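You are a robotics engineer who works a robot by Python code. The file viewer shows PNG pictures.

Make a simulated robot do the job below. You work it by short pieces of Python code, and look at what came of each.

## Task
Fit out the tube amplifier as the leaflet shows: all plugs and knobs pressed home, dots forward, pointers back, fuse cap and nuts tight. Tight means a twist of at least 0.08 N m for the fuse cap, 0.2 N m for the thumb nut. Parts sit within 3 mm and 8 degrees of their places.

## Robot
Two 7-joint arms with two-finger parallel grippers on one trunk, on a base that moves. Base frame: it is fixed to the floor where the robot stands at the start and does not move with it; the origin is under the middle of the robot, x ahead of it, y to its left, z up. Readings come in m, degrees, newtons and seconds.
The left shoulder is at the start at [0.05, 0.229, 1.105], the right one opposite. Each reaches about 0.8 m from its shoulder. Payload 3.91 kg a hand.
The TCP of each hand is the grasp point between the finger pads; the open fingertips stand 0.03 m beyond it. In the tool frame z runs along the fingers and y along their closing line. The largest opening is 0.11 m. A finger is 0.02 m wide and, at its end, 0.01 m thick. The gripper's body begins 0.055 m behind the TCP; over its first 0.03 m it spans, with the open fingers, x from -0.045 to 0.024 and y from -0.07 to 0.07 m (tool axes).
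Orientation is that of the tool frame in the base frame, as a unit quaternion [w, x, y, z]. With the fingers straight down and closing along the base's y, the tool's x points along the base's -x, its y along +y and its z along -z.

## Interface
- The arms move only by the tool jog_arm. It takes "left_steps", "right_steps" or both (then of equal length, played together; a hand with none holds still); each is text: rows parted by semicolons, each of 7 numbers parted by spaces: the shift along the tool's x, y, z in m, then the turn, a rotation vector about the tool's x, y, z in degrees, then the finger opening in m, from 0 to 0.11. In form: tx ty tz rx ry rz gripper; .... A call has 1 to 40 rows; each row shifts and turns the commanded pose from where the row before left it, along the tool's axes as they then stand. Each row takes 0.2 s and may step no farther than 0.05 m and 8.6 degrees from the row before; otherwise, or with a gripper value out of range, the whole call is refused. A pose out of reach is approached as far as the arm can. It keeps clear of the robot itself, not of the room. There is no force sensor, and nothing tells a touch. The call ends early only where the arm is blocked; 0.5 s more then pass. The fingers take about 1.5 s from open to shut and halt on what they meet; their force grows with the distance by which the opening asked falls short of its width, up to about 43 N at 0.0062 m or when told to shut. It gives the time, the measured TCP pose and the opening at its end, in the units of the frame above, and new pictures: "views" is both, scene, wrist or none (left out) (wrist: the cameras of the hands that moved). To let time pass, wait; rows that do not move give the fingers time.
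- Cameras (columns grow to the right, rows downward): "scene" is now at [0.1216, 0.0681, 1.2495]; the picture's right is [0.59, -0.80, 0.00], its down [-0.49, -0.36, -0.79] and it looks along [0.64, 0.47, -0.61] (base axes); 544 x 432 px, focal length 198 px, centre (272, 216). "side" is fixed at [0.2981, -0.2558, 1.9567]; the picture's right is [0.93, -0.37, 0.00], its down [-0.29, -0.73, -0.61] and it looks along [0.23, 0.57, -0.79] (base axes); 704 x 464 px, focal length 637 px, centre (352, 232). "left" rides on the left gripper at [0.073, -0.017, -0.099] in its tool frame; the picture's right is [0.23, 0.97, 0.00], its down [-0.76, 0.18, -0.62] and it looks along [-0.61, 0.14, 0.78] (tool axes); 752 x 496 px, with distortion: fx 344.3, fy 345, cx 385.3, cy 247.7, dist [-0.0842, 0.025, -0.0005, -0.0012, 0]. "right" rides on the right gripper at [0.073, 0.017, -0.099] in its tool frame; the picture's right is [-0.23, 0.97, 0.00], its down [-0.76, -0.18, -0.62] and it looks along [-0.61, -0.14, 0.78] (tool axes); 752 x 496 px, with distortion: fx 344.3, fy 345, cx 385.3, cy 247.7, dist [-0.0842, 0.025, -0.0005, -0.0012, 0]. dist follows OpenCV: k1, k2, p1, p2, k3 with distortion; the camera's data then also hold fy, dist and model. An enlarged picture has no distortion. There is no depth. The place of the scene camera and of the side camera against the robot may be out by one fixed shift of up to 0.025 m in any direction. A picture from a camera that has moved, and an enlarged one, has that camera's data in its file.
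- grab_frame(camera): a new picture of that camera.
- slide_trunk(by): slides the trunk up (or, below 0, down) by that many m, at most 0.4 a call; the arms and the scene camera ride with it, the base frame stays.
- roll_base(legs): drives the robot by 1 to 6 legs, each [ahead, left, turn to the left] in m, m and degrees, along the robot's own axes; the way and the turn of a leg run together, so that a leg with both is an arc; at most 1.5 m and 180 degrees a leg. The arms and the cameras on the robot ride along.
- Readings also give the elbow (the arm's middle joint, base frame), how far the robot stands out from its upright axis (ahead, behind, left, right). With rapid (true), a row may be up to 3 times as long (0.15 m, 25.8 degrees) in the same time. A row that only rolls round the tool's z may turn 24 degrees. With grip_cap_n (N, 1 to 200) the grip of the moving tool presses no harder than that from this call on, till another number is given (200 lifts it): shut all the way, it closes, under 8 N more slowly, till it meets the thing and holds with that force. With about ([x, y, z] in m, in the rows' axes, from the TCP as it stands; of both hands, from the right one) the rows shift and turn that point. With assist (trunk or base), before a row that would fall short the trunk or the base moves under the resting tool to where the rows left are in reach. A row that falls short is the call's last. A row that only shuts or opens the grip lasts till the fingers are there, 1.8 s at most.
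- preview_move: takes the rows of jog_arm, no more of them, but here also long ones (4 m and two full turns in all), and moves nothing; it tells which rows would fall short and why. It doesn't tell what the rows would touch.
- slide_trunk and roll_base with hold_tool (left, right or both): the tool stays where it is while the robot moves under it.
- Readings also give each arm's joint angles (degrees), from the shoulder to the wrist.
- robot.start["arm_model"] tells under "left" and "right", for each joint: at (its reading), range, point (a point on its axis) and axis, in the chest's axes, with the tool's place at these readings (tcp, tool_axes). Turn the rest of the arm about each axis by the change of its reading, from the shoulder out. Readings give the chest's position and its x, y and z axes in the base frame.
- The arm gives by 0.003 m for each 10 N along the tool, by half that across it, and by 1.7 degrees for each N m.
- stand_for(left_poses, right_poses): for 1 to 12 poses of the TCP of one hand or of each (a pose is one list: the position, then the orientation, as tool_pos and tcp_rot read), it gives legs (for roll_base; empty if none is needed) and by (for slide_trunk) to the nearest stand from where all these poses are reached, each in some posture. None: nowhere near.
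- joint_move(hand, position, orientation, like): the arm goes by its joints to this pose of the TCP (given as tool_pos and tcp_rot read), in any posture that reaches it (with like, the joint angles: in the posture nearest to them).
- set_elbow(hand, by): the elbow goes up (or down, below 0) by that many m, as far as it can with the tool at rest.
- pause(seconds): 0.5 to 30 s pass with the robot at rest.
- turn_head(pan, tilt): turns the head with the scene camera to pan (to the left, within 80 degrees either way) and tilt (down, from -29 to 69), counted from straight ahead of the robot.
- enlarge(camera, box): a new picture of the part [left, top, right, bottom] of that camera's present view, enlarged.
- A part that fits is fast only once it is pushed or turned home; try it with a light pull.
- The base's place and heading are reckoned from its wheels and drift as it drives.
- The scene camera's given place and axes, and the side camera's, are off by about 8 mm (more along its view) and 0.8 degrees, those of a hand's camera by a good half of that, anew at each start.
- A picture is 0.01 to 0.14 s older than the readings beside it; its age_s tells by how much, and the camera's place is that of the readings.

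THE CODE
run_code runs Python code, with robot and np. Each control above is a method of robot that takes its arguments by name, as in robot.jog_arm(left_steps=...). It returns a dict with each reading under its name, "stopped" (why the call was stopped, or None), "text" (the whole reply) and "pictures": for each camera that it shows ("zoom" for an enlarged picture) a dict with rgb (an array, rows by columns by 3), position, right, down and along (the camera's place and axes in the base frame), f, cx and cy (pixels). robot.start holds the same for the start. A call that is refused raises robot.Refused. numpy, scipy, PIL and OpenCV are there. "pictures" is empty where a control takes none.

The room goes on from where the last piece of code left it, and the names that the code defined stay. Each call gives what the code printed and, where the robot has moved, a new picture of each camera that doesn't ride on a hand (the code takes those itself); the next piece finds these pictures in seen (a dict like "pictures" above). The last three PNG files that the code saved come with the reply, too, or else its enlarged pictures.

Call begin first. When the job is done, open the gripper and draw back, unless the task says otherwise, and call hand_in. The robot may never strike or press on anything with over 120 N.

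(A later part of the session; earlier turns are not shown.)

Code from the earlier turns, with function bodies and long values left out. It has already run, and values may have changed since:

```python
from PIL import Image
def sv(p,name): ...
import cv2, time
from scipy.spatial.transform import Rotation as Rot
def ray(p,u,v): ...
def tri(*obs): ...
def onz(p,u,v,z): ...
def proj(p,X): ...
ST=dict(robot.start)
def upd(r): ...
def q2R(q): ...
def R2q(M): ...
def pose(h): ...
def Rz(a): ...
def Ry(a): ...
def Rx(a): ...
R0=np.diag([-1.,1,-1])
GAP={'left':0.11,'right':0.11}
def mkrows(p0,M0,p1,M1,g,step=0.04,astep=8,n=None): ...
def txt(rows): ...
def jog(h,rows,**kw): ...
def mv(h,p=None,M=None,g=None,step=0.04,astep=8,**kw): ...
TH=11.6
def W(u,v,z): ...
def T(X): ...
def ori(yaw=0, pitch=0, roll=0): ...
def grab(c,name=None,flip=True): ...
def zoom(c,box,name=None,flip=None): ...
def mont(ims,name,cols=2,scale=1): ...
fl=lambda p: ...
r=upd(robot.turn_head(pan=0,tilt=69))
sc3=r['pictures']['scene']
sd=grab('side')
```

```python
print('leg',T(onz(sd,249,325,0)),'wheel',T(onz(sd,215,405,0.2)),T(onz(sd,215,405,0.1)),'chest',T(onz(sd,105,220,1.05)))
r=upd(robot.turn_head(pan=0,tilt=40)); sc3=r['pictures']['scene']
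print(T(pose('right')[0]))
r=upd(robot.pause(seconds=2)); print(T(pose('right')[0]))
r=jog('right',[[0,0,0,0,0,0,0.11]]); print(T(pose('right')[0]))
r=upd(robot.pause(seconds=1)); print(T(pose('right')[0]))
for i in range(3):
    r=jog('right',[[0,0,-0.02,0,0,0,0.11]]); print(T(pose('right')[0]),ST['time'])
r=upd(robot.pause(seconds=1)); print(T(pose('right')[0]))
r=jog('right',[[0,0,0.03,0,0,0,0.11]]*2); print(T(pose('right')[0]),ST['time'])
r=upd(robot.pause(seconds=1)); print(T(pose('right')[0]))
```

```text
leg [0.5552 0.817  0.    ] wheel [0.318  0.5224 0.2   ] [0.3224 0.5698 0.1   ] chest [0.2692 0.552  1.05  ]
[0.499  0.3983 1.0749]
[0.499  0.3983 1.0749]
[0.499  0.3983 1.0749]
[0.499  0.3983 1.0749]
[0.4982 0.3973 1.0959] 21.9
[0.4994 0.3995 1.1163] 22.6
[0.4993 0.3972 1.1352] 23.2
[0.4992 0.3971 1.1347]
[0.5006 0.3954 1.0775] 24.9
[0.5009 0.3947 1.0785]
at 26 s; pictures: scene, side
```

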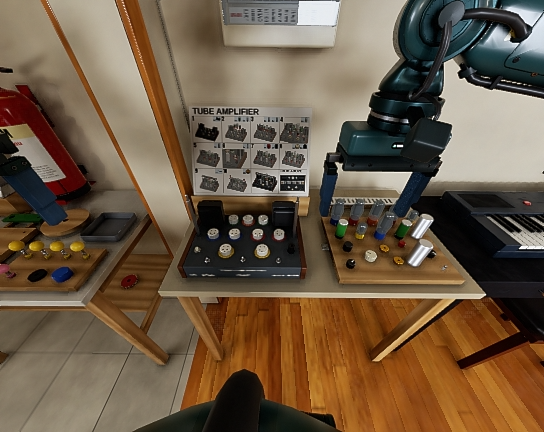

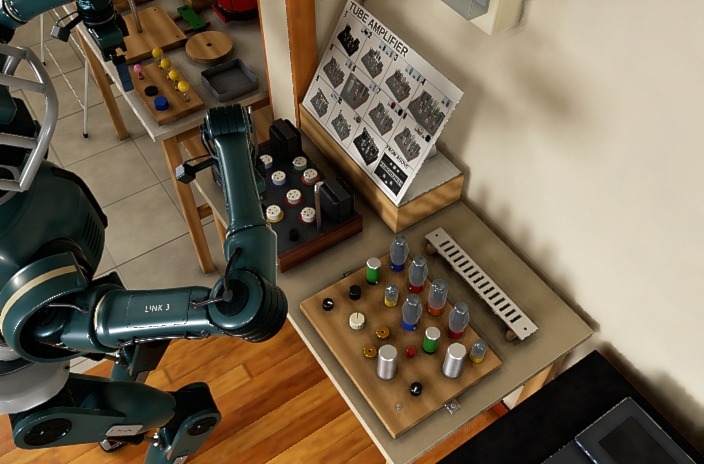

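```python
sc3=seen['scene'];sd=seen['side']
for n,a,b in [('cream',(357,319),(371,254)),('Lpost top',(250,108),(188,196)),('Rpost top',(318,184),(298,196)),('fuse',(399,405),(443,266)),('yellow2',(480,343),(412,212)),('guardL',(438,235),(326,196)),('ysockL',(253,184),(226,248)),('ysockR',(274,211),(262,249)),('can',(387,349),(425,243)),('blue1',(400,237),(339,202))]:
    X,e=tri((sd,*a),(sc3,*b)); print(n,T(X),e)
def P(u,v,z,yaw=0): return [float(x) for x in W(u,v,z)]+R2q(ori(yaw))
print(robot.stand_for(right_poses=[P(0.79,0.05,0.80),P(0.79,0.05,0.98),P(0.68,0.78,0.92),P(0.68,0.78,0.98),P(0.58,0.32,0.78),P(0.58,0.05,0.78),P(0.91,0.2,0.77),P(0.76,0.66,0.88),P(0.58,0.72,0.82)])['text'])
print(robot.stand_for(right_poses=[P(0.79,0.05,0.80),P(0.79,0.05,0.98),P(0.68,0.78,0.92),P(0.68,0.78,0.98),P(0.58,0.32,0.78),P(0.58,0.05,0.78),P(0.76,0.66,0.88),P(0.58,0.72,0.82)])['text'])
```

```text
cream [0.6312 0.2559 0.7827] [0.0052, 0.0052]
Lpost top [0.6656 0.7552 0.9747] [0.0032, 0.0032]
Rpost top [0.6799 0.4828 0.9613] [0.0003, 0.0003]
fuse [0.5979 0.057  0.768 ] [0.0055, 0.0055]
yellow2 [0.7951 0.0589 0.8108] [0.0029, 0.0029]
guardL [0.9044 0.3312 0.8007] [0.007, 0.007]
ysockL [0.6088 0.6687 0.8403] [0.004, 0.004]
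ysockR [0.6121 0.5742 0.8321] [0.0036, 0.0036]
can [0.6194 0.1366 0.8459] [0.0026, 0.0026]
blue1 [0.7879 0.3296 0.8649] [0.0016, 0.0016]
legs: [[0.15, 0.0, 0.0], [0.0, 0.0, 30.0]]
by: 0.1
legs: [[0.15, 0.0, 0.0], [0.0, 0.0, 30.0]]
by: 0.1
at 26 s; pictures: scene, side
```

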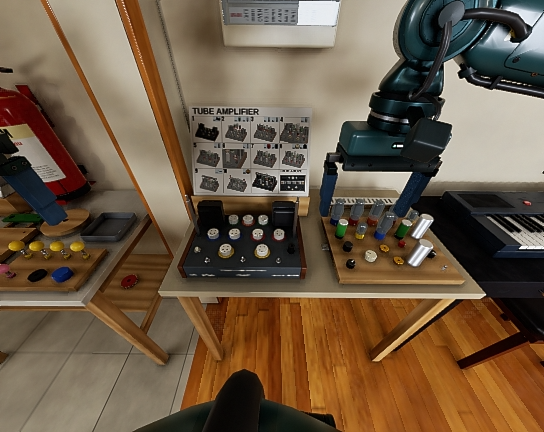

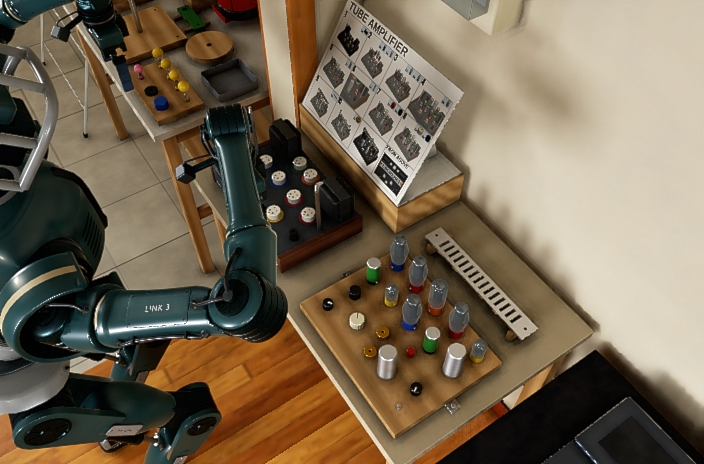

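```python
r=upd(robot.slide_trunk(by=0.06))
r=upd(robot.roll_base(legs=[[0.13,0,0],[0,0,30]])); print(r['text'])
r=upd(robot.turn_head(pan=-40,tilt=42))
print(T(pose('right')[0]),T(pose('left')[0]),T(ST['chest position']))
```

```text
time: 30.1
left_tool_pos: [0.1652, 1.0562, 1.1608]
left_tcp_rot: [0.0, -0.357, 0.934, -0.001]
left_finger_gap: 0.1099
left_joint angles: [118.7, 74.1, -84.2, 117.7, 114.3, -115.1, 49.5]
left_elbow: [-0.1021, 1.0718, 1.2162]
right_tool_pos: [0.5243, 0.7323, 1.1376]
right_tcp_rot: [-0.001, -0.362, 0.932, 0.001]
right_finger_gap: 0.1101
right_joint angles: [116.6, 42.8, -90.4, 111.3, -65.2, 99.0, -110.1]
right_elbow: [0.6205, 0.4499, 1.2734]
trunk travel left (down, up): [-0.384, 0.119]
robot x, y, heading: [0.138, 0.5921, 41.8]
stands out: [0.427, 0.295, 0.585, 0.483]
chest position: [0.1388, 0.5921, 1.1643]
chest axes: [[0.7459, 0.666, 0.0], [-0.666, 0.7459, 0.0002], [0.0001, -0.0001, 1.0]]
head pan, tilt: [0.0, 39.9]
[0.6607 0.6122 1.1376] [0.374  1.0015 1.1608] [0.2549 0.5522 1.1643]
at 32 s; pictures: scene, side
```

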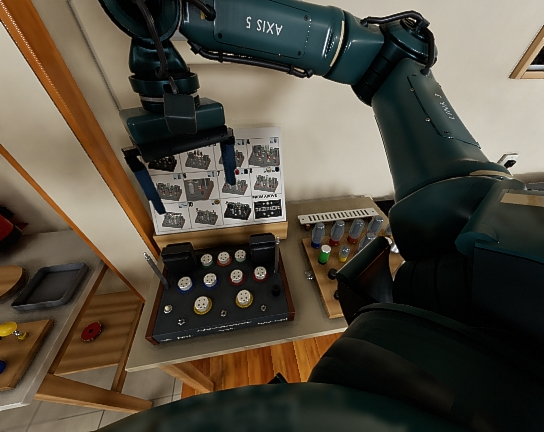

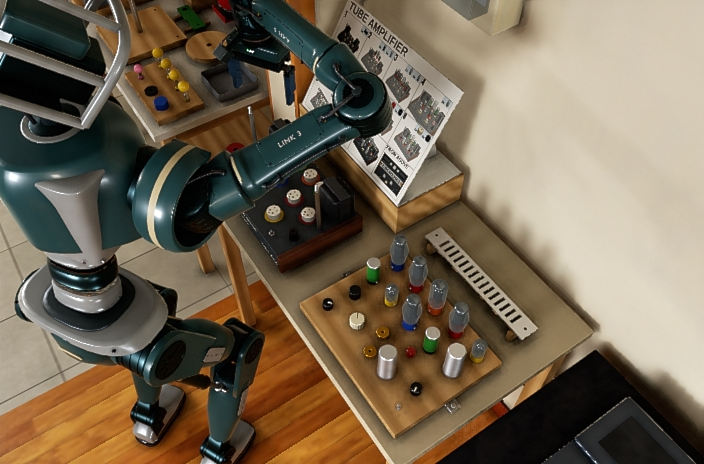

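```python
CMD={h:pose(h) for h in('left','right')}
LOG={'left':[],'right':[]}
def apply_rows(p,M,rows):
    p=p.copy();M=M.copy()
    for r in rows:
        p=p+M@np.array(r[:3]); M=M@Rot.from_rotvec(r[3:6],degrees=True).as_matrix()
    return p,M
def send(h,rows,quiet=False,**kw):
    r=None
    for i in range(0,len(rows),40):
        ch=rows[i:i+40]
        r=upd(robot.jog_arm(**{h+'_steps':txt(ch)},**kw))
        CMD[h]=apply_rows(*CMD[h],ch)
        if r.get('stopped'):
            print(r['text']); CMD[h]=pose(h); raise RuntimeError('stopped')
    p1,M1=pose(h); p,M=CMD[h]
    e=T(p1-p)*1000; a=T(Rot.from_matrix(M1@M.T).as_rotvec(degrees=True))
    LOG[h].append((T(p),e,a))
    if not quiet: print(h[0],'cmd',T(p),'err',e.round(1),'deg',a.round(1),'gap',ST[h+'_finger_gap'])
    return r
def go(h,p=None,M=None,g=None,step=0.04,astep=8,n=None,quiet=False,**kw):
    p0,M0=CMD[h]
    p=p0 if p is None else W(*p); M=M0 if M is None else M
    if g is not None: GAP[h]=g
    return send(h,mkrows(p0,M0,p,M,GAP[h],step,astep,n),quiet,**kw)
def wait(s=0.5): return upd(robot.pause(seconds=s))
go('right',(0.60,0.60,1.04),ori(0,0))
wait(1)
ims=[]
def gray(p): return cv2.cvtColor(p['rgb'],cv2.COLOR_RGB2GRAY).astype(np.float32)
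p0=grab('right','a.png')
z0=zoom('right',[300,60,480,180],'b.png')
for k,d in enumerate([(0.01,0,0),(0,0.01,0),(0,0,0.01),(-0.01,0,0),(0,-0.01,0),(0,0.05,0.03),(0.002,0,0)]):
    go('right',np.array((0.60,0.60,1.04))+d,quiet=True); go('right',(0.60,0.60,1.04))
    z=zoom('right',[300,60,480,180]); s1=cv2.phaseCorrelate(gray(z0),gray(z))[0]
    wait(1); z=zoom('right',[300,60,480,180]); s2=cv2.phaseCorrelate(gray(z0),gray(z))[0]
    print('   shift mm',np.round(np.array(s1)/z['f']*330,2),np.round(np.array(s2)/z['f']*330,2),(T(pose('right')[0]-CMD['right'][0])*1000).round(1))
```

```text
r cmd [0.6  0.6  1.04] err [ 0.5 -0.1 -0.1] deg [-0.3 -0.3 -0.1] gap 0.1101
r cmd [0.6  0.6  1.04] err [ 1.4 -1.2 -0.6] deg [-0.3 -0.3 -0. ] gap 0.1101
   shift mm [ 0.4  -0.48] [0.11 0.36] [ 1.3 -1.1 -0.6]
r cmd [0.6  0.6  1.04] err [ 0.9 -0.2  1. ] deg [-0.1 -0.1 -0. ] gap 0.1101
   shift mm [-0.57  0.81] [-0.37  0.45] [0.9 0.2 1. ]
r cmd [0.6  0.6  1.04] err [ 1.6 -0.8 -1.1] deg [-0.2 -0.1 -0. ] gap 0.1101
   shift mm [ 0.29 -1.13] [ 0.21 -0.44] [ 1.5 -0.8 -1. ]
r cmd [0.6  0.6  1.04] err [ 1.8 -0.7  0. ] deg [-0.2 -0.1 -0.1] gap 0.1101
   shift mm [1.26 0.4 ] [1.37 0.35] [ 1.9 -0.9  0. ]
r cmd [0.6  0.6  1.04] err [ 1.1 -0.4  0.1] deg [-0.2 -0.1 -0. ] gap 0.1101
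   shift mm [ 2.62 -0.46] [1.96 0.07] [ 0.  -1.3 -0.1]
r cmd [0.6  0.6  1.04] err [ 0.2 -0.7 -1.1] deg [-0.1 -0.1 -0. ] gap 0.1101
   shift mm [0.47 1.33] [1.17 1.54] [ 0.1 -0.5 -1. ]
r cmd [0.6  0.6  1.04] err [0.9 0.5 1. ] deg [-0.2 -0.1 -0. ] gap 0.1101
   shift mm [ 0.28 -0.09] [0.09 0.3 ] [0.8 0.5 0.9]
at 50 s; pictures: scene, side, a.png, b.png
```

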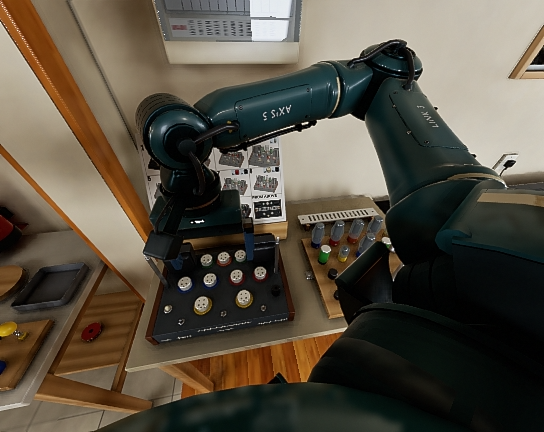

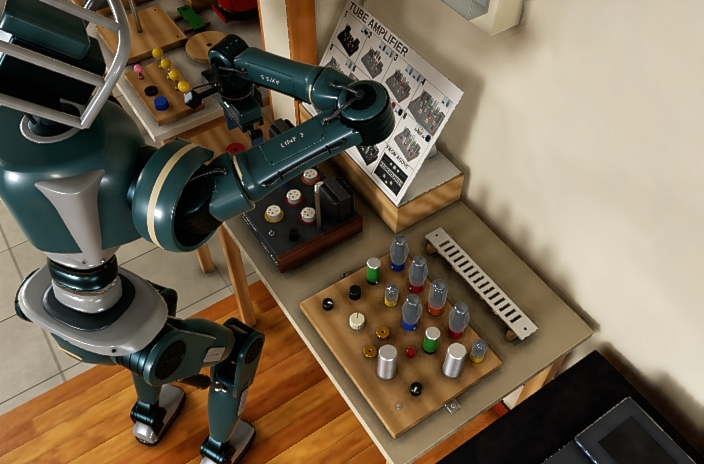

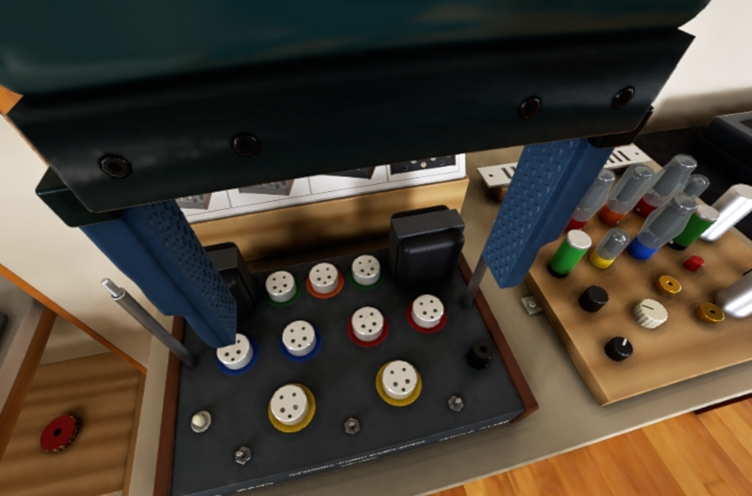

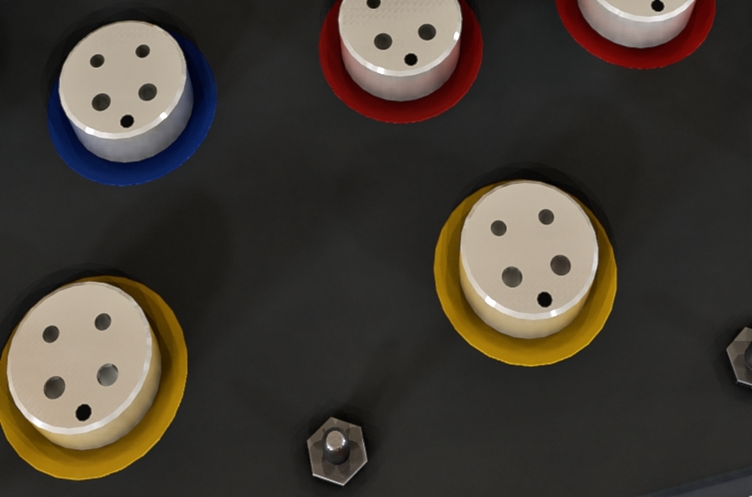

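```python
pw=grab('right'); sc4=seen['scene']
F=lambda u,v:(751-u,495-v)
cl={'G1':((280,284),(207,258)),'O':((323,275),(223,257)),'G2':((366,268),(240,255)),'B1':((235,349),(185,282)),'B2':((299,335),(210,278)),'R1':((367,321),(237,274)),'R2':((428,309),(260,271)),'Y1':((289,402),(202,303)),'Y2':((400,377),(244,296))}
pA=p0
go('right',(0.68,0.62,1.06),ori(0,-20)); wait(.5)
pB=grab('right','a.png')
for k,(a,b) in cl.items():
    X,e=tri((pA,*F(*a)),(sc4,*b)); print(k,T(X),e,T(onz(pA,*F(*a),0.82)), np.array([751,495])-proj(pB,onz(pA,*F(*a),0.82)))
print(ST['right_joint angles'])
```

```text
r cmd [0.68 0.62 1.06] err [-0.8  0.3 -1. ] deg [ 0.1 -0.1  0.2] gap 0.1101
G1 [0.6612 0.6426 0.9493] [0.003, 0.003] [0.7473 0.662  0.82  ] [295.1882 273.2748]
O [0.6861 0.6142 0.9136] [0.0022, 0.0022] [0.7485 0.6139 0.82  ] [339.351  263.7981]
G2 [0.7006 0.5758 0.8922] [0.0029, 0.0029] [0.747  0.5649 0.82  ] [383.4693 256.7699]
B1 [0.6229 0.6803 0.9378] [0.0038, 0.0038] [0.6816 0.7115 0.82  ] [256.3137 345.2458]
B2 [0.6336 0.6391 0.92  ] [0.0005, 0.0005] [0.6827 0.6483 0.82  ] [318.5629 331.1927]
R1 [0.6509 0.5861 0.889 ] [0.002, 0.002] [0.6826 0.579  0.82  ] [384.6757 317.261 ]
R2 [0.6552 0.5317 0.8794] [0.0025, 0.0025] [0.6814 0.5138 0.82  ] [443.7959 305.4628]
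Y1 [0.5995 0.6576 0.887 ] [0.0033, 0.0033] [0.6208 0.6647 0.82  ] [313.4417 398.4558]
Y2 [0.603  0.5729 0.8778] [0.0006, 0.0006] [0.6203 0.5625 0.82  ] [414.9598 374.9623]
[105.1, 44.1, -96.4, 102.1, -58.8, 92.3, -91.5]
at 51 s; pictures: scene, side, a.png
```

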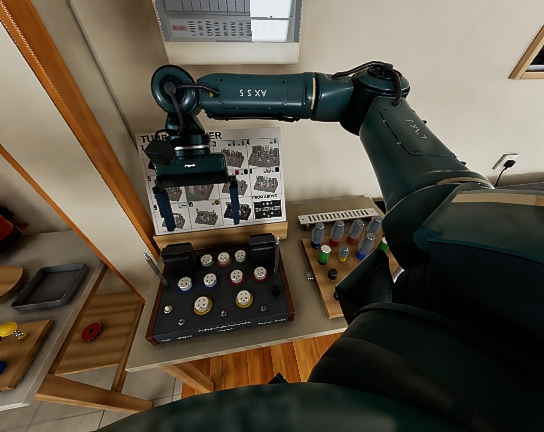

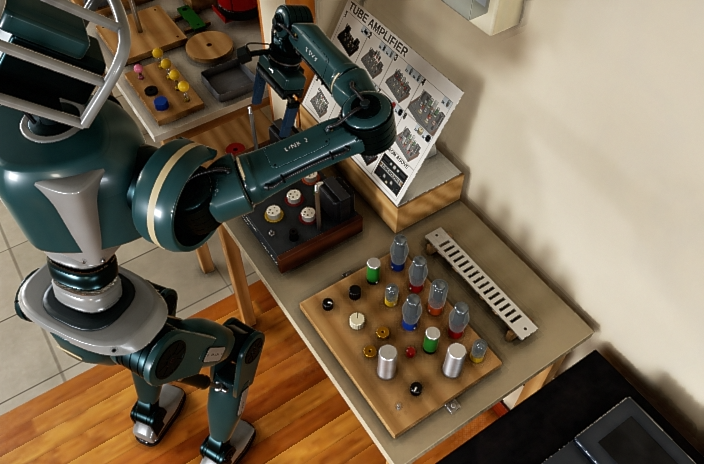

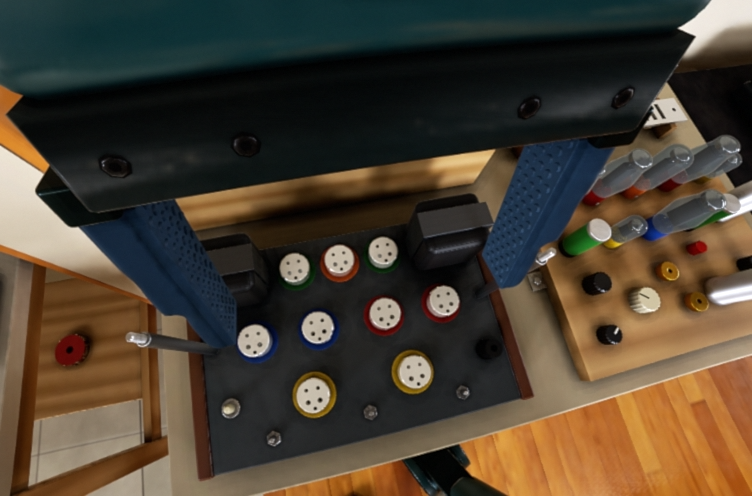

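```python
from scipy.optimize import least_squares
RT=Rz(TH)
DELTA={'right':np.zeros(6),'left':np.zeros(6),'scene':np.zeros(6),'side':np.zeros(6)}
class Cam:
    """camera in the table frame; C columns right, down, along"""
    def __init__(s,p,name,corr=None):
        s.name=name;s.rgb=p['rgb'];s.f=p['f'];s.fy=p.get('fy',p['f']);s.cx=p['cx'];s.cy=p['cy'];s.dist=p.get('dist')
        C=RT.T@np.c_[p['right'],p['down'],p['along']]; U,_,Vt=np.linalg.svd(C); s.C0=U@Vt; s.o0=RT.T@np.array(p['position'])
        s.set(DELTA[name])
        if corr is not None: s.C,s.o=corr.C.copy(),corr.o.copy()
        s.cmd=(T(CMD[name][0]),RT.T@CMD[name][1]) if name in CMD else None
        s.rd=(T(pose(name)[0]),RT.T@pose(name)[1]) if name in CMD else None
    def set(s,d):
        s.o=s.o0+s.C0@d[:3]; s.C=s.C0@Rot.from_rotvec(d[3:]).as_matrix()
    def proj(s,X):
        Y=(np.asarray(X,float)-s.o)@s.C; x=Y[...,0]/Y[...,2]; y=Y[...,1]/Y[...,2]
        if s.dist is not None:
            k1,k2,p1,p2,k3=s.dist; r2=x*x+y*y; k=1+k1*r2+k2*r2**2
            x,y=x*k+2*p1*x*y+p2*(r2+2*x*x), y*k+p1*(r2+2*y*y)+2*p2*x*y
        return np.stack([x*s.f+s.cx,y*s.fy+s.cy],-1)
    def norm(s,u,v):
        if s.dist is not None:
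            K=np.array([[s.f,0,s.cx],[0,s.fy,s.cy],[0,0,1]])
            return cv2.undistortPoints(np.array([[[u,v]]],float),K,np.array(s.dist,float))[0,0]
        return np.array([(u-s.cx)/s.f,(v-s.cy)/s.fy])
    def ray(s,u,v):
        d=s.C@np.r_[s.norm(u,v),1]; return d/np.linalg.norm(d)
    def onz(s,u,v,z):
        d=s.ray(u,v); return s.o+d*(z-s.o[2])/d[2]
    def warp(s,c,ex,ey,w,h,res):
        # image of the plane through c; ex = picture right, ey = picture down
        xs=(np.arange(int(w/res))-(int(w/res)-1)/2)*res; ys=(np.arange(int(h/res))-(int(h/res)-1)/2)*res
        X=np.asarray(c)+xs[None,:,None]*np.asarray(ex)+ys[:,None,None]*np.asarray(ey)
        m=s.proj(X).astype(np.float32)
        return cv2.remap(s.rgb,m[...,0],m[...,1],cv2.INTER_CUBIC),X
    def top(s,c,w=0.05,h=None,res=1e-4): return s.warp(c,(0,-1,0),(-1,0,0),w,h or w,res)
SZ={'right':(752,496),'left':(752,496),'scene':(544,432),'side':(704,464)}
def cam(c): return Cam(robot.grab_frame(camera=c)['pictures'][c],c)
def zat(base,X,size=0.05,maxz=6):
    Wd,Ht=SZ[base.name]; uv=base.proj(X); dist=np.linalg.norm(np.asarray(X)-base.o)
    cosang=((np.asarray(X)-base.o)@base.C[:,2])/dist
    hh=max(size*base.f/dist/cosang**1.5,Ht/maxz); hh=min(hh,Ht); ww=hh*Wd/Ht
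    l=np.clip(uv[0]-ww/2,0,Wd-ww); t=np.clip(uv[1]-hh/2,0,Ht-hh)
    return Cam(robot.enlarge(camera=base.name,box=[int(l),int(t),int(l+ww),int(t+hh)])['pictures']['zoom'],base.name,corr=base)
def blobs(z,c,w=0.05,dbg=None):
    im,X=z.top(c,w); g=cv2.GaussianBlur(im.min(2).astype(np.float32),(0,0),1.0)
    n=g.shape[0]; hi=np.percentile(g[n//4:3*n//4,n//4:3*n//4],80)
    white=(g>hi*0.72).astype(np.uint8)
    nl,lab,st,ce=cv2.connectedComponentsWithStats(1-white,connectivity=4)
    out=[]
    for i in range(1,nl):
        x,y,ww,hh,a=st[i]
        if x==0 or y==0 or x+ww==n or y+hh==n: continue
        if not 300<a<3000 or not 0.7<ww/hh<1.4: continue
        pts=cv2.findNonZero((lab==i).astype(np.uint8)); hull=cv2.convexHull(pts); m=cv2.moments(hull)
        cx,cy=m['m10']/m['m00'],m['m01']/m['m00']
        if m['m00']<0.68*ww*hh: continue
        P=X[0,0]+cx*(X[0,1]-X[0,0])+cy*(X[1,0]-X[0,0]); out.append((P,2*np.sqrt(m['m00']/np.pi)*0.1))
        if dbg is not None: cv2.circle(im,(int(cx),int(cy)),3,(255,0,0),-1)
    if dbg is not None: dbg.append(im)
    return out
SOCK={k:T(onz(pA,*F(*a),0.815)) for k,(a,b) in cl.items()}
t=time.time();b=cam('right');dbg=[]
for k,c in SOCK.items():
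    z=zat(b,c); o=blobs(z,c,dbg=dbg); print(k,[(((P-c)[:2]*1000).round(1).tolist(),round(d,1)) for P,d in o])
print(time.time()-t)
mont(dbg,'a.png',3,0.6)
```

```text
G1 [([11.8, 6.3], np.float64(3.8)), ([11.8, -5.3], np.float64(3.7)), ([-6.1, 0.6], np.float64(3.5))]
O [([10.7, -6.6], np.float64(3.7)), ([10.6, 5.0], np.float64(3.7)), ([-0.8, -6.6], np.float64(4.5)), ([-0.8, 5.0], np.float64(4.5)), ([-7.3, -0.8], np.float64(3.5))]
G2 [([12.3, -7.3], np.float64(3.9)), ([12.3, 4.4], np.float64(3.7)), ([0.9, -7.3], np.float64(4.8)), ([-5.7, -1.4], np.float64(3.6))]
B1 [([10.3, 8.4], np.float64(3.7)), ([10.3, -3.2], np.float64(3.7)), ([-1.1, 8.3], np.float64(4.6)), ([-7.6, 2.6], np.float64(3.5))]
B2 [([9.1, 6.4], np.float64(3.7)), ([9.1, -5.3], np.float64(3.7)), ([-2.3, -5.3], np.float64(4.8)), ([-2.3, 6.4], np.float64(4.7)), ([-8.8, 0.6], np.float64(3.5))]
R1 [([9.2, 4.4], np.float64(3.7)), ([9.2, -7.3], np.float64(3.7)), ([-2.3, 4.5], np.float64(4.6)), ([-2.3, -7.2], np.float64(4.7)), ([-8.8, -1.4], np.float64(3.5))]
R2 [([10.5, 3.8], np.float64(3.8)), ([10.5, -8.0], np.float64(3.8)), ([-1.1, 3.8], np.float64(4.7)), ([-1.1, -8.0], np.float64(4.7)), ([-7.6, -2.2], np.float64(3.5))]
Y1 [([7.7, 6.0], np.float64(3.7)), ([7.6, -5.7], np.float64(3.7)), ([-3.8, 6.0], np.float64(4.7)), ([-3.8, -5.7], np.float64(4.7)), ([-10.4, 0.2], np.float64(3.5))]
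Y2 [([8.0, 5.0], np.float64(3.7)), ([8.0, -6.7], np.float64(3.7)), ([-3.5, 5.1], np.float64(4.6)), ([-3.5, -6.7], np.float64(4.7)), ([-10.1, -0.9], np.float64(3.5))]
9.436463356018066
at 51 s; pictures: a.png
```

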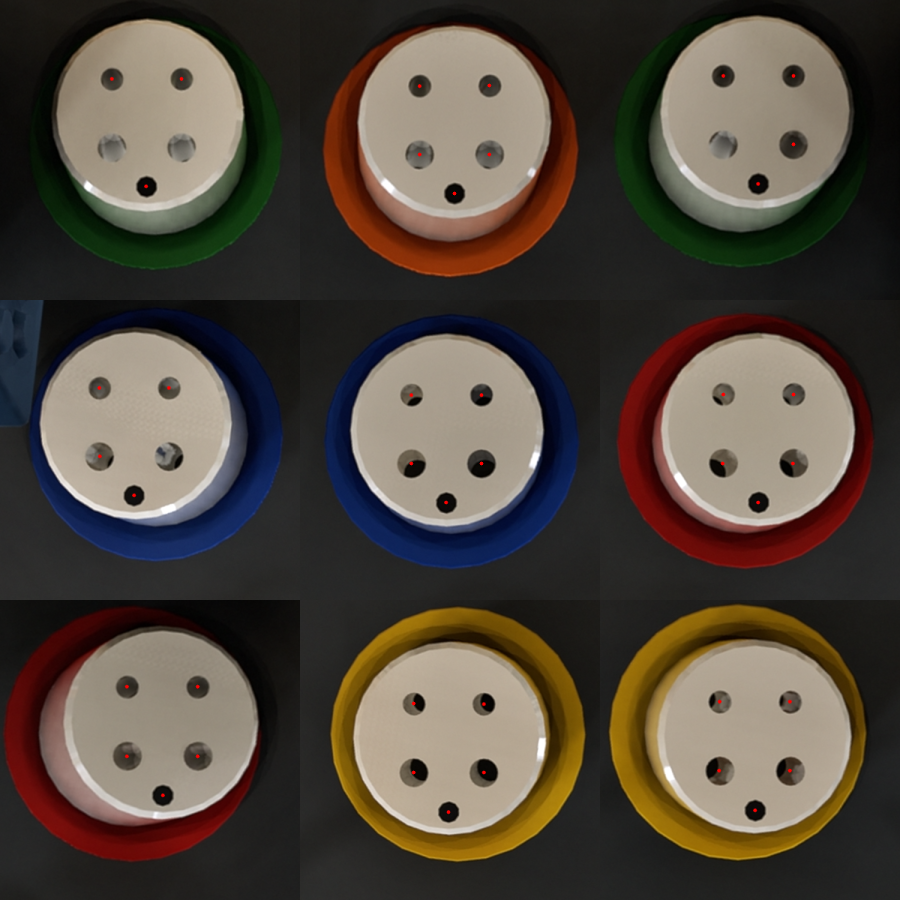

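```python
def finddot(z,c,dbg=None):
    # c: expected dot place; returns normalized image coords of the dot
    o=blobs(z,c+np.array([0.011,0,0]),0.056,dbg)
    best=None
    for P,d in o:
        if not 3.0<d<4.1: continue
        n=0
        for off in [(6.6,6),(6.6,-6),(18.4,6),(18.4,-6)]:
            if any(np.linalg.norm((Q-P)[:2]*1000-off)<1.3 for Q,_ in o): n+=1
        if n>=2 and (best is None or n>best[0]):
            px=z.proj(P); val=z.rgb[int(np.clip(px[1],0,z.rgb.shape[0]-1)),int(np.clip(px[0],0,z.rgb.shape[1]-1))].max()
            if val<60: best=(n,P)
    if best is None: return None
    Y=(best[1]-z.o)@z.C; return Y[:2]/Y[2]
DOT={k:T(onz(pA,*F(*a),0.807))-np.array([0.0125,0,0]) for k,(a,b) in cl.items()}
def observe(h,keys=None,dbg=None):
    b=cam(h); ob={}
    for k in keys or DOT:
        uv=b.proj(DOT[k]); Y=(DOT[k]-b.o)@b.C
        if Y[2]<0.03 or abs(Y[0]/Y[2])>1.3 or not(15<uv[0]<SZ[h][0]-15 and 10<uv[1]<(330 if h in CMD else 420)): continue
        z=zat(b,DOT[k]+[0.0125,0,0],0.05); n=finddot(z,DOT[k],dbg)
        if n is not None: ob[k]=n
    b.ob=ob
    return b
MOUNT={'right':np.array([0.073,0.017,-0.099]),'left':np.array([0.073,-0.017,-0.099])}
def aim(h,target,M,D,ang=20):
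    Mt=RT.T@M; d=Mt@np.array([-np.sin(np.radians(ang)),-0.05*np.sign(MOUNT[h][1]),np.cos(np.radians(ang))])
    return np.array(target)-d*D-Mt@MOUNT[h]
def prev(h,p,M,frm=None):
    p0,M0=frm or CMD[h]
    return robot.preview_move(**{h+'_steps':txt(mkrows(p0,M0,W(*p),M,GAP[h],0.1,20))})
print(prev('right',(0.6,0.6,1.0),ori(0,0)))
print(prev('right',(0.6,0.6,1.0),ori(120,0)))
VW=[]
AC=(0.68,0.615,0.807)
for yaw,pit,rol,D in [(0,-20,0,0.33),(0,0,0,0.28),(30,-10,15,0.3),(55,-20,0,0.32),(20,-30,-15,0.32),(-30,-10,-15,0.3),(-70,-15,0,0.3)]:
    M=ori(yaw,pit,rol); p=aim('right',AC,M,D); 
    assert p[2]>0.96,p
    go('right',p,M); wait(1); b=observe('right'); VW.append(b); print(list(b.ob))
```

```text
{'stopped': None, 'text': 'every row is in reach', 'every row is in reach': '', 'pictures': {}}
{'stopped': None, 'text': 'right hand would fall short: row 7 (row 7: joint 7 at its end (1 is at the shoulder); short by 0.01 m and 13.0 degrees; another posture of the arm reaches the last pose; with assist the robot looks for a place from which the rows are in reach)', 'right hand would fall short': 'row 7 (row 7: joint 7 at its end (1 is at the shoulder); short by 0.01 m and 13.0 degrees; another posture of the arm reaches the last pose; with assist the robot looks for a place from which the rows are in reach)', 'pictures': {}}
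r cmd [0.7147 0.6145 1.019 ] err [-1.1 -2.5  0.2] deg [ 0.  -0.2 -0.1] gap 0.1101
['G1', 'O', 'G2', 'B1', 'B2', 'R1', 'R2', 'Y1', 'Y2']
r cmd [0.6572 0.612  0.9711] err [ 0.6 -2.8  1.2] deg [ 0.2 -0.3 -0. ] gap 0.1101
['G1', 'O', 'G2', 'B1', 'B2', 'R1', 'R2', 'Y1', 'Y2']
r cmd [0.7059 0.573  0.9856] err [ 2.1 -1.4 -0.7] deg [ 0.3 -0.3  0.2] gap 0.1101
['G1', 'O', 'G2', 'B1', 'B2', 'R1', 'R2', 'Y1', 'Y2']
r cmd [0.7007 0.6429 1.009 ] err [ 1.2  0.5 -0.4] deg [-0.2 -0.1 -0. ] gap 0.1101
['G1', 'O', 'G2', 'B1', 'B2', 'R1', 'R2', 'Y1', 'Y2']
r cmd [0.7245 0.6857 0.9942] err [ 1.9 -0.5  1. ] deg [ 0.1 -0.1 -0.3] gap 0.1101
['G1', 'O', 'G2', 'B1', 'B2', 'R1', 'R2', 'Y1', 'Y2']
r cmd [0.7041 0.6535 0.9866] err [0.3 0.3 1.2] deg [ 0.1 -0.2  0.1] gap 0.1101
['G1', 'O', 'G2', 'B1', 'B2', 'R1', 'R2', 'Y1', 'Y2']
r cmd [0.6845 0.5967 0.9913] err [ 1.8 -0.5  1.2] deg [ 0.2 -0.1 -0.3] gap 0.1101
['G1', 'O', 'G2', 'B2', 'R1', 'R2', 'Y1', 'Y2']
at 68 s; pictures: scene, side, 193_zoom.png, 194_zoom.png, 195_zoom.png
```

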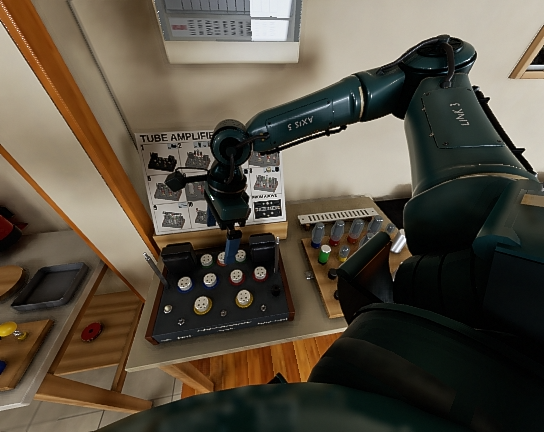

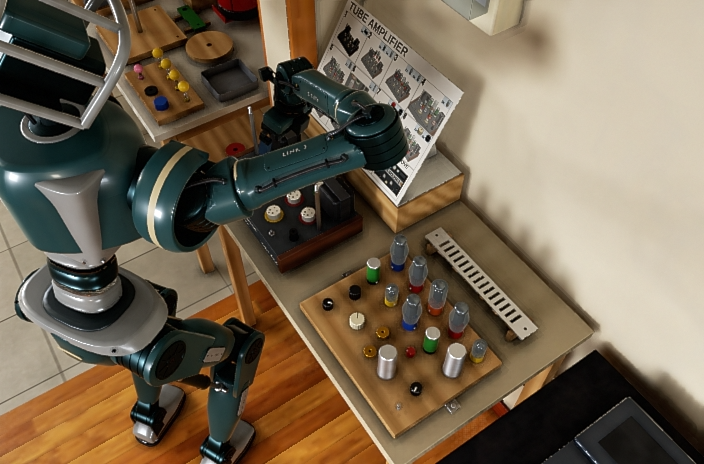

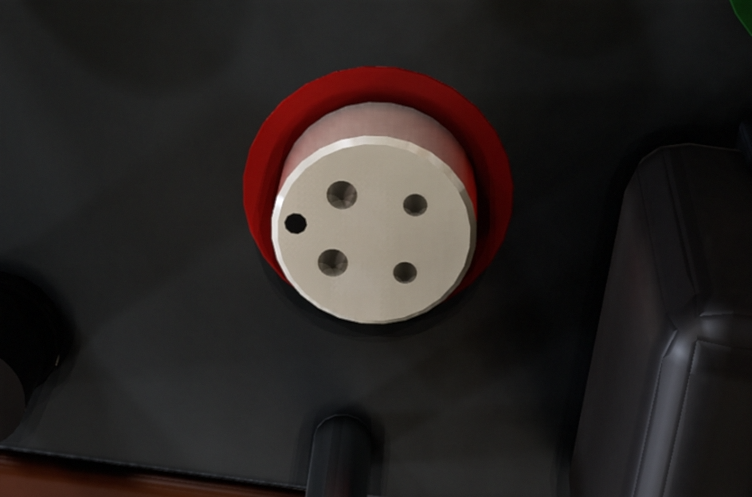

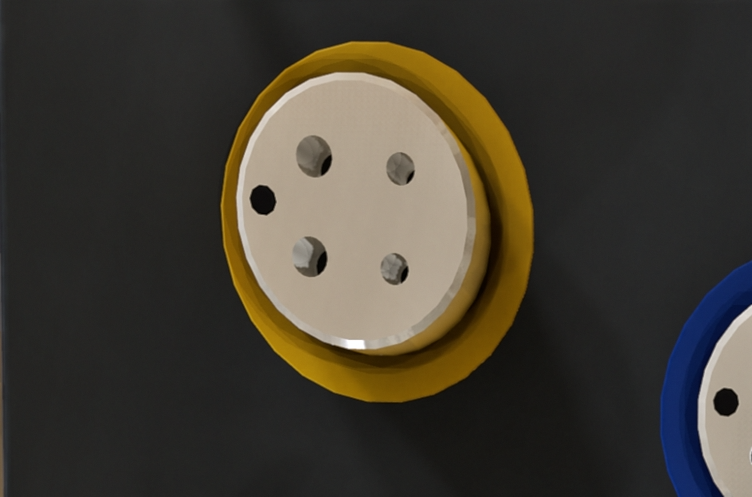

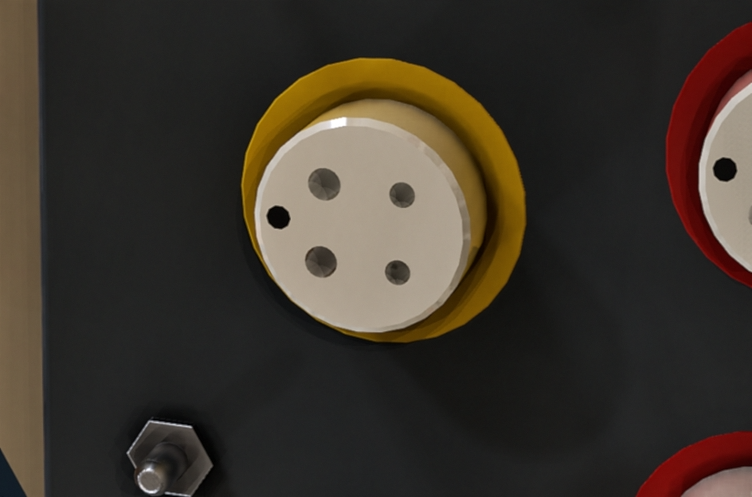

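```python
def tiny(): Image.fromarray(np.zeros((4,4,3),np.uint8)).save('t.png')
def gos(h,p,M=None,**kw):
    r=prev(h,p,CMD[h][1] if M is None else M)
    if 'every row' not in r['text']: raise RuntimeError(r['text'])
    return go(h,p,M,**kw)
for yaw,pit,rol,D in [(-110,-15,10,0.3),(-150,-15,0,0.31),(-180,-15,0,0.3),(-130,-25,-10,0.33),(-90,0,0,0.3),(-45,-30,15,0.33),(-20,15,0,0.31),(10,0,25,0.32),(10,0,-25,0.32),(0,-10,0,0.42),(40,0,0,0.28)]:
    M=ori(yaw,pit,rol); p=aim('right',AC,M,D); 
    assert p[2]>0.96,p
    try: gos('right',p,M)
    except RuntimeError as e: print(e); continue
    wait(1); b=observe('right'); VW.append(b); print(len(b.ob))
tiny()
def ba(VW,keys,fixd=None):
    nk=len(keys)
    def unpack(x): return x[:6],x[6:6+3*nk].reshape(nk,3),x[6+3*nk:].reshape(-1,6)
    def f(x):
        d,P,E=unpack(x); r=[]
        for b,e in zip(VW,E):
            o=b.o0+b.C0@d[:3]; C=b.C0@Rot.from_rotvec(d[3:]).as_matrix()
            tcp=b.rd[0]; Re=Rot.from_rotvec(e[3:]).as_matrix(); o=tcp+Re@(o-tcp)+e[:3]; C=Re@C
            for k,n in b.ob.items():
                Y=(P[keys.index(k)]-o)@C; r+=list((Y[:2]/Y[2]-n)/2e-4)
            r+=list(e[:3]/8e-4)+list(e[3:]/np.radians(0.1))
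        return np.array(r)
    x0=np.r_[np.zeros(6),np.array([DOT[k] for k in keys]).ravel(),np.zeros(6*len(VW))]
    s=least_squares(f,x0,x_scale=1e-3,loss='soft_l1',f_scale=3)
    cov=np.linalg.inv(s.jac.T@s.jac)
    return unpack(s.x),np.sqrt(np.diag(cov)),s
keys=list(DOT)
(d,Pm,E),sg,s=ba(VW,keys)
print('delta mm',d[:3]*1e3,np.degrees(d[3:]),'sig',sg[:3]*1e3,np.degrees(sg[3:6]),'rms',np.sqrt(np.mean(s.fun**2)))
for k,p in zip(keys,Pm): print(k,p)
print(np.c_[E[:,:3]*1e3,np.degrees(E[:,3:])].round(2))
```

```text
r cmd [0.6422 0.6097 0.9883] err [ 2.  -1.4 -0.1] deg [-0.2 -0.5 -0.1] gap 0.1101
8
r cmd [0.6638 0.6074 1.0013] err [ 0.2 -0.9  0.3] deg [-0.2 -0.3 -0.2] gap 0.1101
9
r cmd [0.6613 0.617  0.9913] err [ 1.6  1.4 -0.3] deg [-0.1 -0.  -0.1] gap 0.1101
9
r cmd [0.6744 0.5521 1.0123] err [ 0.8 -0.2  1. ] deg [ 0.3 -0.3  0.1] gap 0.1101
9
r cmd [0.678  0.6446 0.9899] err [ 1.1 -1.5  1.4] deg [-0.3 -0.1  0.3] gap 0.1101
8
r cmd [0.6887 0.5284 1.0034] err [2.2 0.4 2. ] deg [ 0.4 -0.4  0.2] gap 0.1101
9
r cmd [0.6027 0.6415 0.9842] err [ 2.  -0.8  1.5] deg [ 0.  -0.3 -0.3] gap 0.1101
9
r cmd [0.6591 0.5238 0.9894] err [ 0.5 -2.8  0.3] deg [ 0.3 -0.1 -0. ] gap 0.1101
9
r cmd [0.6295 0.6917 0.9902] err [-0.5 -0.5 -0.6] deg [-0.3  0.  -0.2] gap 0.1101
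8
r cmd [0.6618 0.619  1.1104] err [ 0.4  1.4 -0.6] deg [-0.  -0.2  0. ] gap 0.1101
9
r cmd [0.6645 0.5981 0.9711] err [ 1.9 -0.2 -2.3] deg [-0.2 -0.1 -0. ] gap 0.1101
8
delta mm [-0.7627 -1.7088  1.7964] [-0.2521  0.8486  0.0537] sig [0.2774 0.7427 2.019 ] [0.035  0.0552 0.0908] rms 0.3821171966920199
G1 [0.7451 0.6686 0.8146]
O [0.7453 0.6186 0.8146]
G2 [0.7455 0.5686 0.8146]
B1 [0.6769 0.7203 0.8147]
B2 [0.6771 0.6543 0.8147]
R1 [0.6774 0.5824 0.8147]
R2 [0.6777 0.5164 0.8147]
Y1 [0.6131 0.6701 0.8147]
Y2 [0.6135 0.5661 0.8148]
[[ 0.02 -0.44 -1.09  0.   -0.02 -0.05]
 [ 0.38 -0.86 -0.49  0.02 -0.03 -0.14]
 [ 0.27 -0.72  0.26 -0.1  -0.06  0.04]
 [-0.5  -1.12 -0.05 -0.03  0.07  0.06]
 [-0.61  0.3  -1.21  0.05  0.06  0.04]
 [ 0.24  0.73  0.07  0.03 -0.02  0.04]
 [-0.29 -0.23  0.46 -0.01  0.04 -0.05]
 [ 0.65  0.1   0.37  0.01  0.02 -0.01]
 [-0.31  0.37  1.14 -0.04  0.    0.12]
 [-0.25  0.34 -0.14 -0.01  0.   -0.02]
 [ 0.2  -0.98 -0.34 -0.01 -0.03 -0.01]
 [ 0.09  0.93  0.12  0.05 -0.01  0.02]
 [-0.09  0.33  0.12  0.    0.03 -0.01]
 [-0.34 -1.26  0.45 -0.03  0.01 -0.06]
 [ 0.1   0.27 -0.3  -0.06 -0.05 -0.01]
 [ 0.71  0.29  0.59  0.07 -0.09 -0.06]
 [-0.41  0.85  0.08  0.03  0.03  0.03]
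 [ 0.18  0.91 -0.12  0.04  0.02  0.06]]
at 97 s; pictures: scene, side
```

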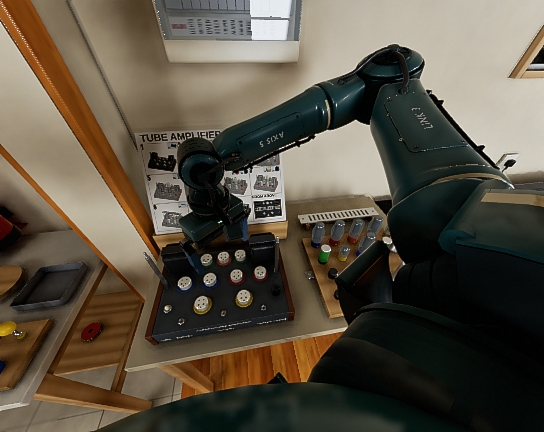

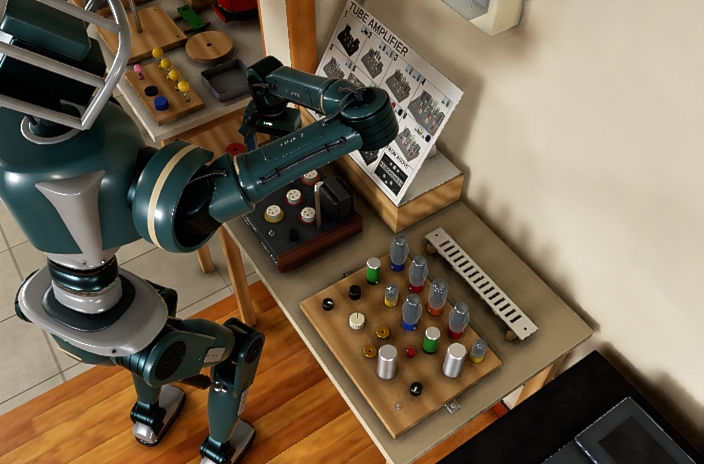

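```python
ideal={'G1':(68,50),'O':(68,0),'G2':(68,-50),'B1':(0,102),'B2':(0,36),'R1':(0,-36),'R2':(0,-102),'Y1':(-64,52),'Y2':(-64,-52)}
A=np.array([ideal[k] for k in keys])/1000
def f(x): return ((A@Rz(x[2])[:2,:2].T*x[3]+x[:2])-Pm[:,:2]).ravel()
s=least_squares(f,[0.68,0.62,0,1]); print(s.x,(s.fun*1e3).round(2))
ayaw=s.x[2]; c0=Rz(-ayaw)@np.r_[s.x[:2],Pm[:,2].mean()]
# correct the tracked command by the mean of the readings
em=np.mean([l[1] for l in LOG['right'][-19:]],0)/1000; am=np.mean([l[2] for l in LOG['right'][-19:]],0); print(em,am)
CMD['right']=(CMD['right'][0]+W(*em),Rot.from_rotvec(W(*am),degrees=True).as_matrix()@CMD['right'][1])
for b in VW:
    b.o0=Rz(-ayaw)@b.o0; b.C0=Rz(-ayaw)@b.C0; b.rd=(Rz(-ayaw)@b.rd[0],Rz(-ayaw)@b.rd[1]); b.cmd=(Rz(-ayaw)@b.cmd[0],Rz(-ayaw)@b.cmd[1])
TH=TH+ayaw; RT=Rz(TH); LOG['right']=[]
DOT={k:c0+np.r_[np.array(ideal[k])/1000,0] for k in keys}
DELTA['right']=d.copy(); print(TH,c0)
def pnp(b,sp=1e-3,sr=0.12,sn=2e-4,pts=None):
    pts=pts or DOT
    b.set(DELTA[b.name]); o0,C0=b.o.copy(),b.C.copy(); tcp=b.rd[0] if b.rd else o0
    def ap(e):
        Re=Rot.from_rotvec(e[3:]).as_matrix(); return tcp+Re@(o0-tcp)+e[:3],Re@C0
    def f(e):
        o,C=ap(e); r=[]
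        for k,n in b.ob.items():
            Y=(pts[k]-o)@C; r+=list((Y[:2]/Y[2]-n)/sn)
        return np.r_[r,e[:3]/sp,e[3:]/np.radians(sr)]
    s=least_squares(f,np.zeros(6),x_scale=1e-3,loss='soft_l1',f_scale=3); b.o,b.C=ap(s.x); b.e=s.x
    if b.rd: b.tool=(b.rd[0]+s.x[:3],Rot.from_rotvec(s.x[3:]).as_matrix()@b.rd[1])
    return s
for b in VW: s=pnp(b)
print([round(float(np.abs(pnp(b).fun).max()),1) for b in VW])
b=observe('right'); pnp(b); dbg=[]
z=zat(b,DOT['Y2']); print([(((P-DOT['Y2'])[:2]*1e3).round(2),round(dd,2)) for P,dd in blobs(z,DOT['Y2']+[0.012,0,0])])
z=zat(b,DOT['O']); print([(((P-DOT['O'])[:2]*1e3).round(2),round(dd,2)) for P,dd in blobs(z,DOT['O']+[0.012,0,0])])
go('right',(0.68,0.55,1.06),ori(0,0))
gos('right',aim('right',(0.69,0.19,0.78),ori(0,-20),0.36),ori(0,-20)); wait(1)
t1=cam('right'); Image.fromarray(t1.rgb[::-1,::-1]).save('a.png')
tz=zat(t1,(0.69,0.19,0.78),0.3); im,X=tz.top((0.69,0.19,0.78),0.42,0.32,4e-4); Image.fromarray(im).save('b.png')
```

```text
[0.6773 0.6183 0.2355 0.9998] [-0.   -0.01  0.    0.   -0.01  0.01  0.01  0.    0.    0.    0.01 -0.   -0.   -0.01 -0.    0.   -0.   -0.01]
[ 0.001  -0.0006  0.0003] [ 0.0308 -0.1874 -0.0377]
11.835528754121604 [0.6798 0.6156 0.8147]
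[1.0, 1.1, 0.9, 1.2, 1.1, 0.8, 0.5, 0.6, 1.2, 0.5, 1.0, 0.9, 0.4, 1.3, 0.7, 1.0, 0.9, 1.1]
[(array([17.83, -5.79]), np.float64(3.7)), (array([17.76,  5.79]), np.float64(3.58)), (array([ 6.46, -5.79]), np.float64(4.73)), (array([6.42, 5.78]), np.float64(4.63)), (array([-0.03,  0.  ]), np.float64(3.44))]
[(array([17.85,  5.78]), np.float64(3.7)), (array([17.85, -5.82]), np.float64(3.7)), (array([6.44, 5.78]), np.float64(4.69)), (array([ 6.43, -5.82]), np.float64(4.67)), (array([ 0.01, -0.02]), np.float64(3.51))]
r cmd [0.68 0.55 1.06] err [ 1.   0.3 -0.8] deg [-0.1  0.1 -0.4] gap 0.1101
r cmd [0.7247 0.191  1.022 ] err [-2.3 -0.3  4.9] deg [ 0.3  0.1 -0.2] gap 0.1101
at 101 s; pictures: scene, side, a.png, b.png
```

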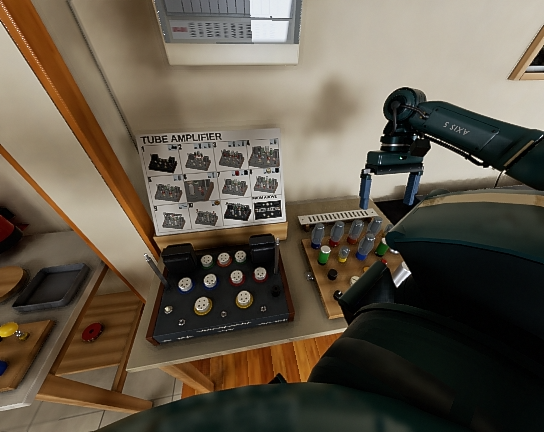

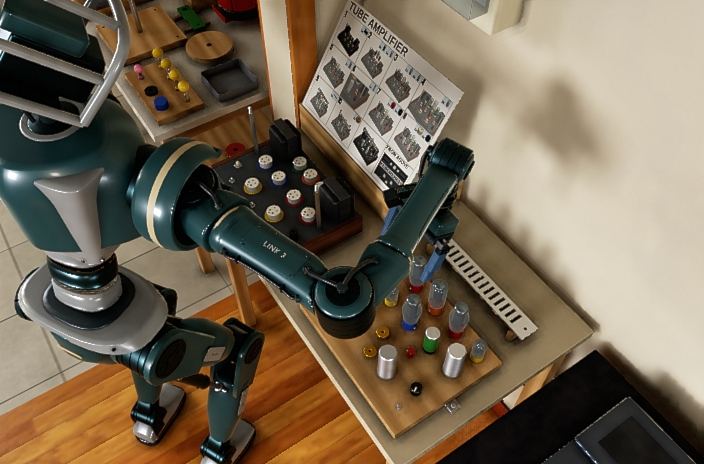

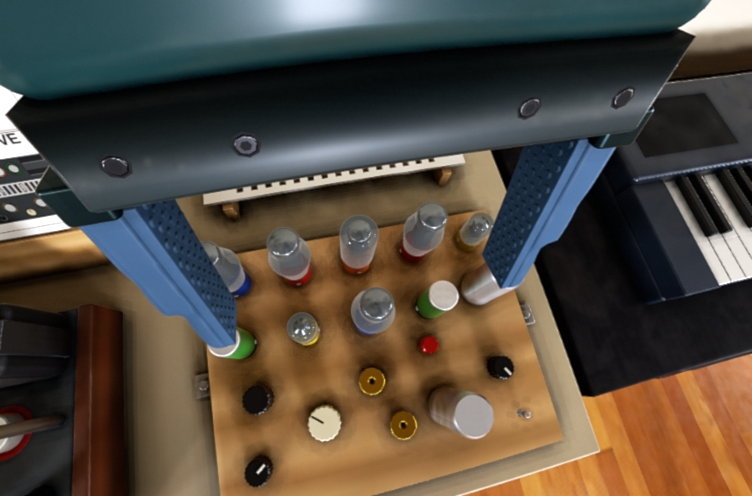

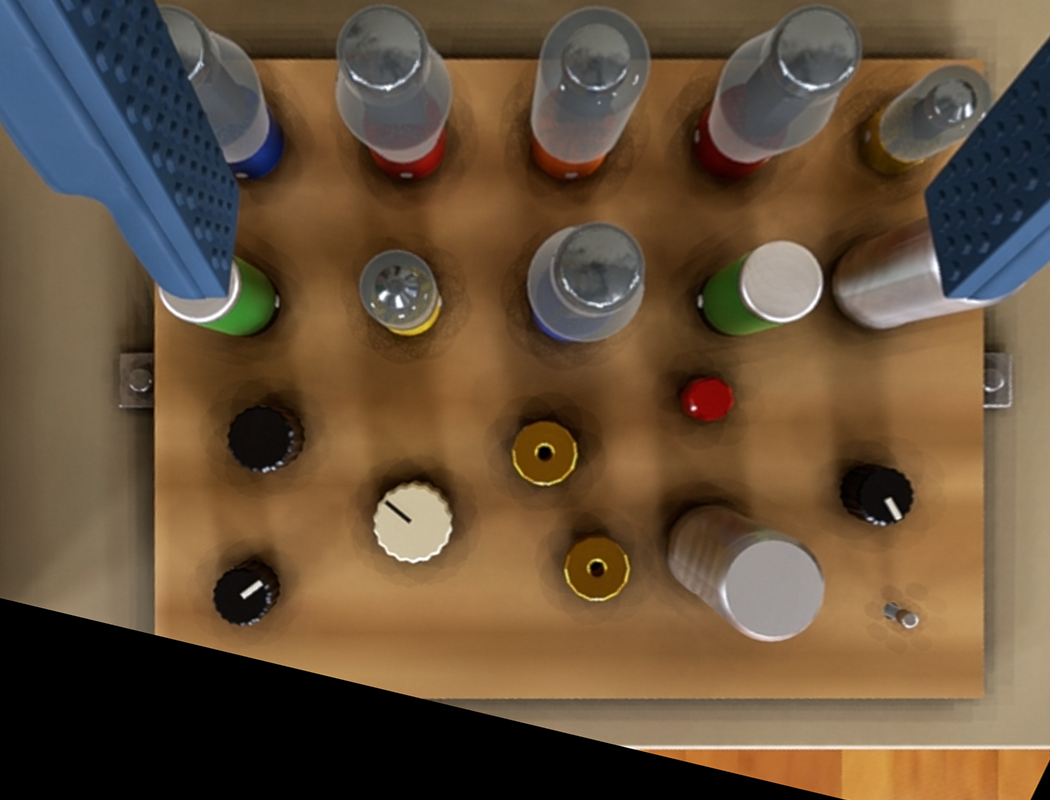

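```python
def tiles(h,pts,size):
    b=cam(h); b.z=[zat(b,p,size) for p in pts]; return b
TP=[(u,v,0.79) for u in(0.76,0.63) for v in(0.28,0.17,0.08)]
TV=[]
t1.z=[zat(t1,p,0.14) for p in TP]; TV.append(t1)
for tg,yaw,pit,rol,D in [((0.69,0.19,0.78),0,20,0,0.40),((0.69,0.19,0.78),-60,0,0,0.36),((0.69,0.19,0.78),-100,5,0,0.38),((0.69,0.19,0.78),-170,-15,0,0.37),((0.69,0.19,0.78),40,0,0,0.36)]:
    M=ori(yaw,pit,rol); p=aim('right',tg,M,D); print(p)
    assert p[2]>0.97,p
    try: gos('right',p,M)
    except RuntimeError as e: print(e); continue
    wait(1); TV.append(tiles('right',TP,0.14)); print(ST['right_joint angles'])
mont([b.rgb[::-1,::-1] for b in TV[1:]],'a.png',2)
```

```text
[0.5353 0.193  1.0184]
right hand would fall short: row 2 (row 2: joint 2, 4, 6 at its end (1 is at the shoulder); short by 0.05 m and 11.0 degrees; the last pose is in reach with the trunk moved by -0.1 m; with assist the robot looks for a place from which the rows are in reach)
[0.6658 0.2339 1.0193]
r cmd [0.6658 0.2339 1.0193] err [-1.4  0.3  0.9] deg [-0.1  0.2 -0.2] gap 0.1101
[80.0, 124.0, -74.6, 130.4, -80.9, 92.0, -82.8]
[0.7057 0.2677 1.0321]
r cmd [0.7057 0.2677 1.0321] err [-0.3  1.4 -0.7] deg [-0.  -0.1 -0.1] gap 0.1101
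[77.5, 109.6, -70.0, 126.4, -84.5, 98.2, -32.5]
[0.6778 0.1863 1.0341]
r cmd [0.6778 0.1863 1.0341] err [-1.  -1.3  1.4] deg [ 0.3  0.  -0.2] gap 0.1101
[82.9, 136.5, -76.2, 129.1, -83.6, 79.1, 13.6]
[0.651  0.1585 1.0193]
r cmd [0.651  0.1585 1.0193] err [ 0.1 -0.9  0.3] deg [ 0.2 -0.2 -0.4] gap 0.1101
[74.4, 134.8, -77.4, 123.5, -79.9, 85.1, 159.5]
at 116 s; pictures: scene, side, a.png
```

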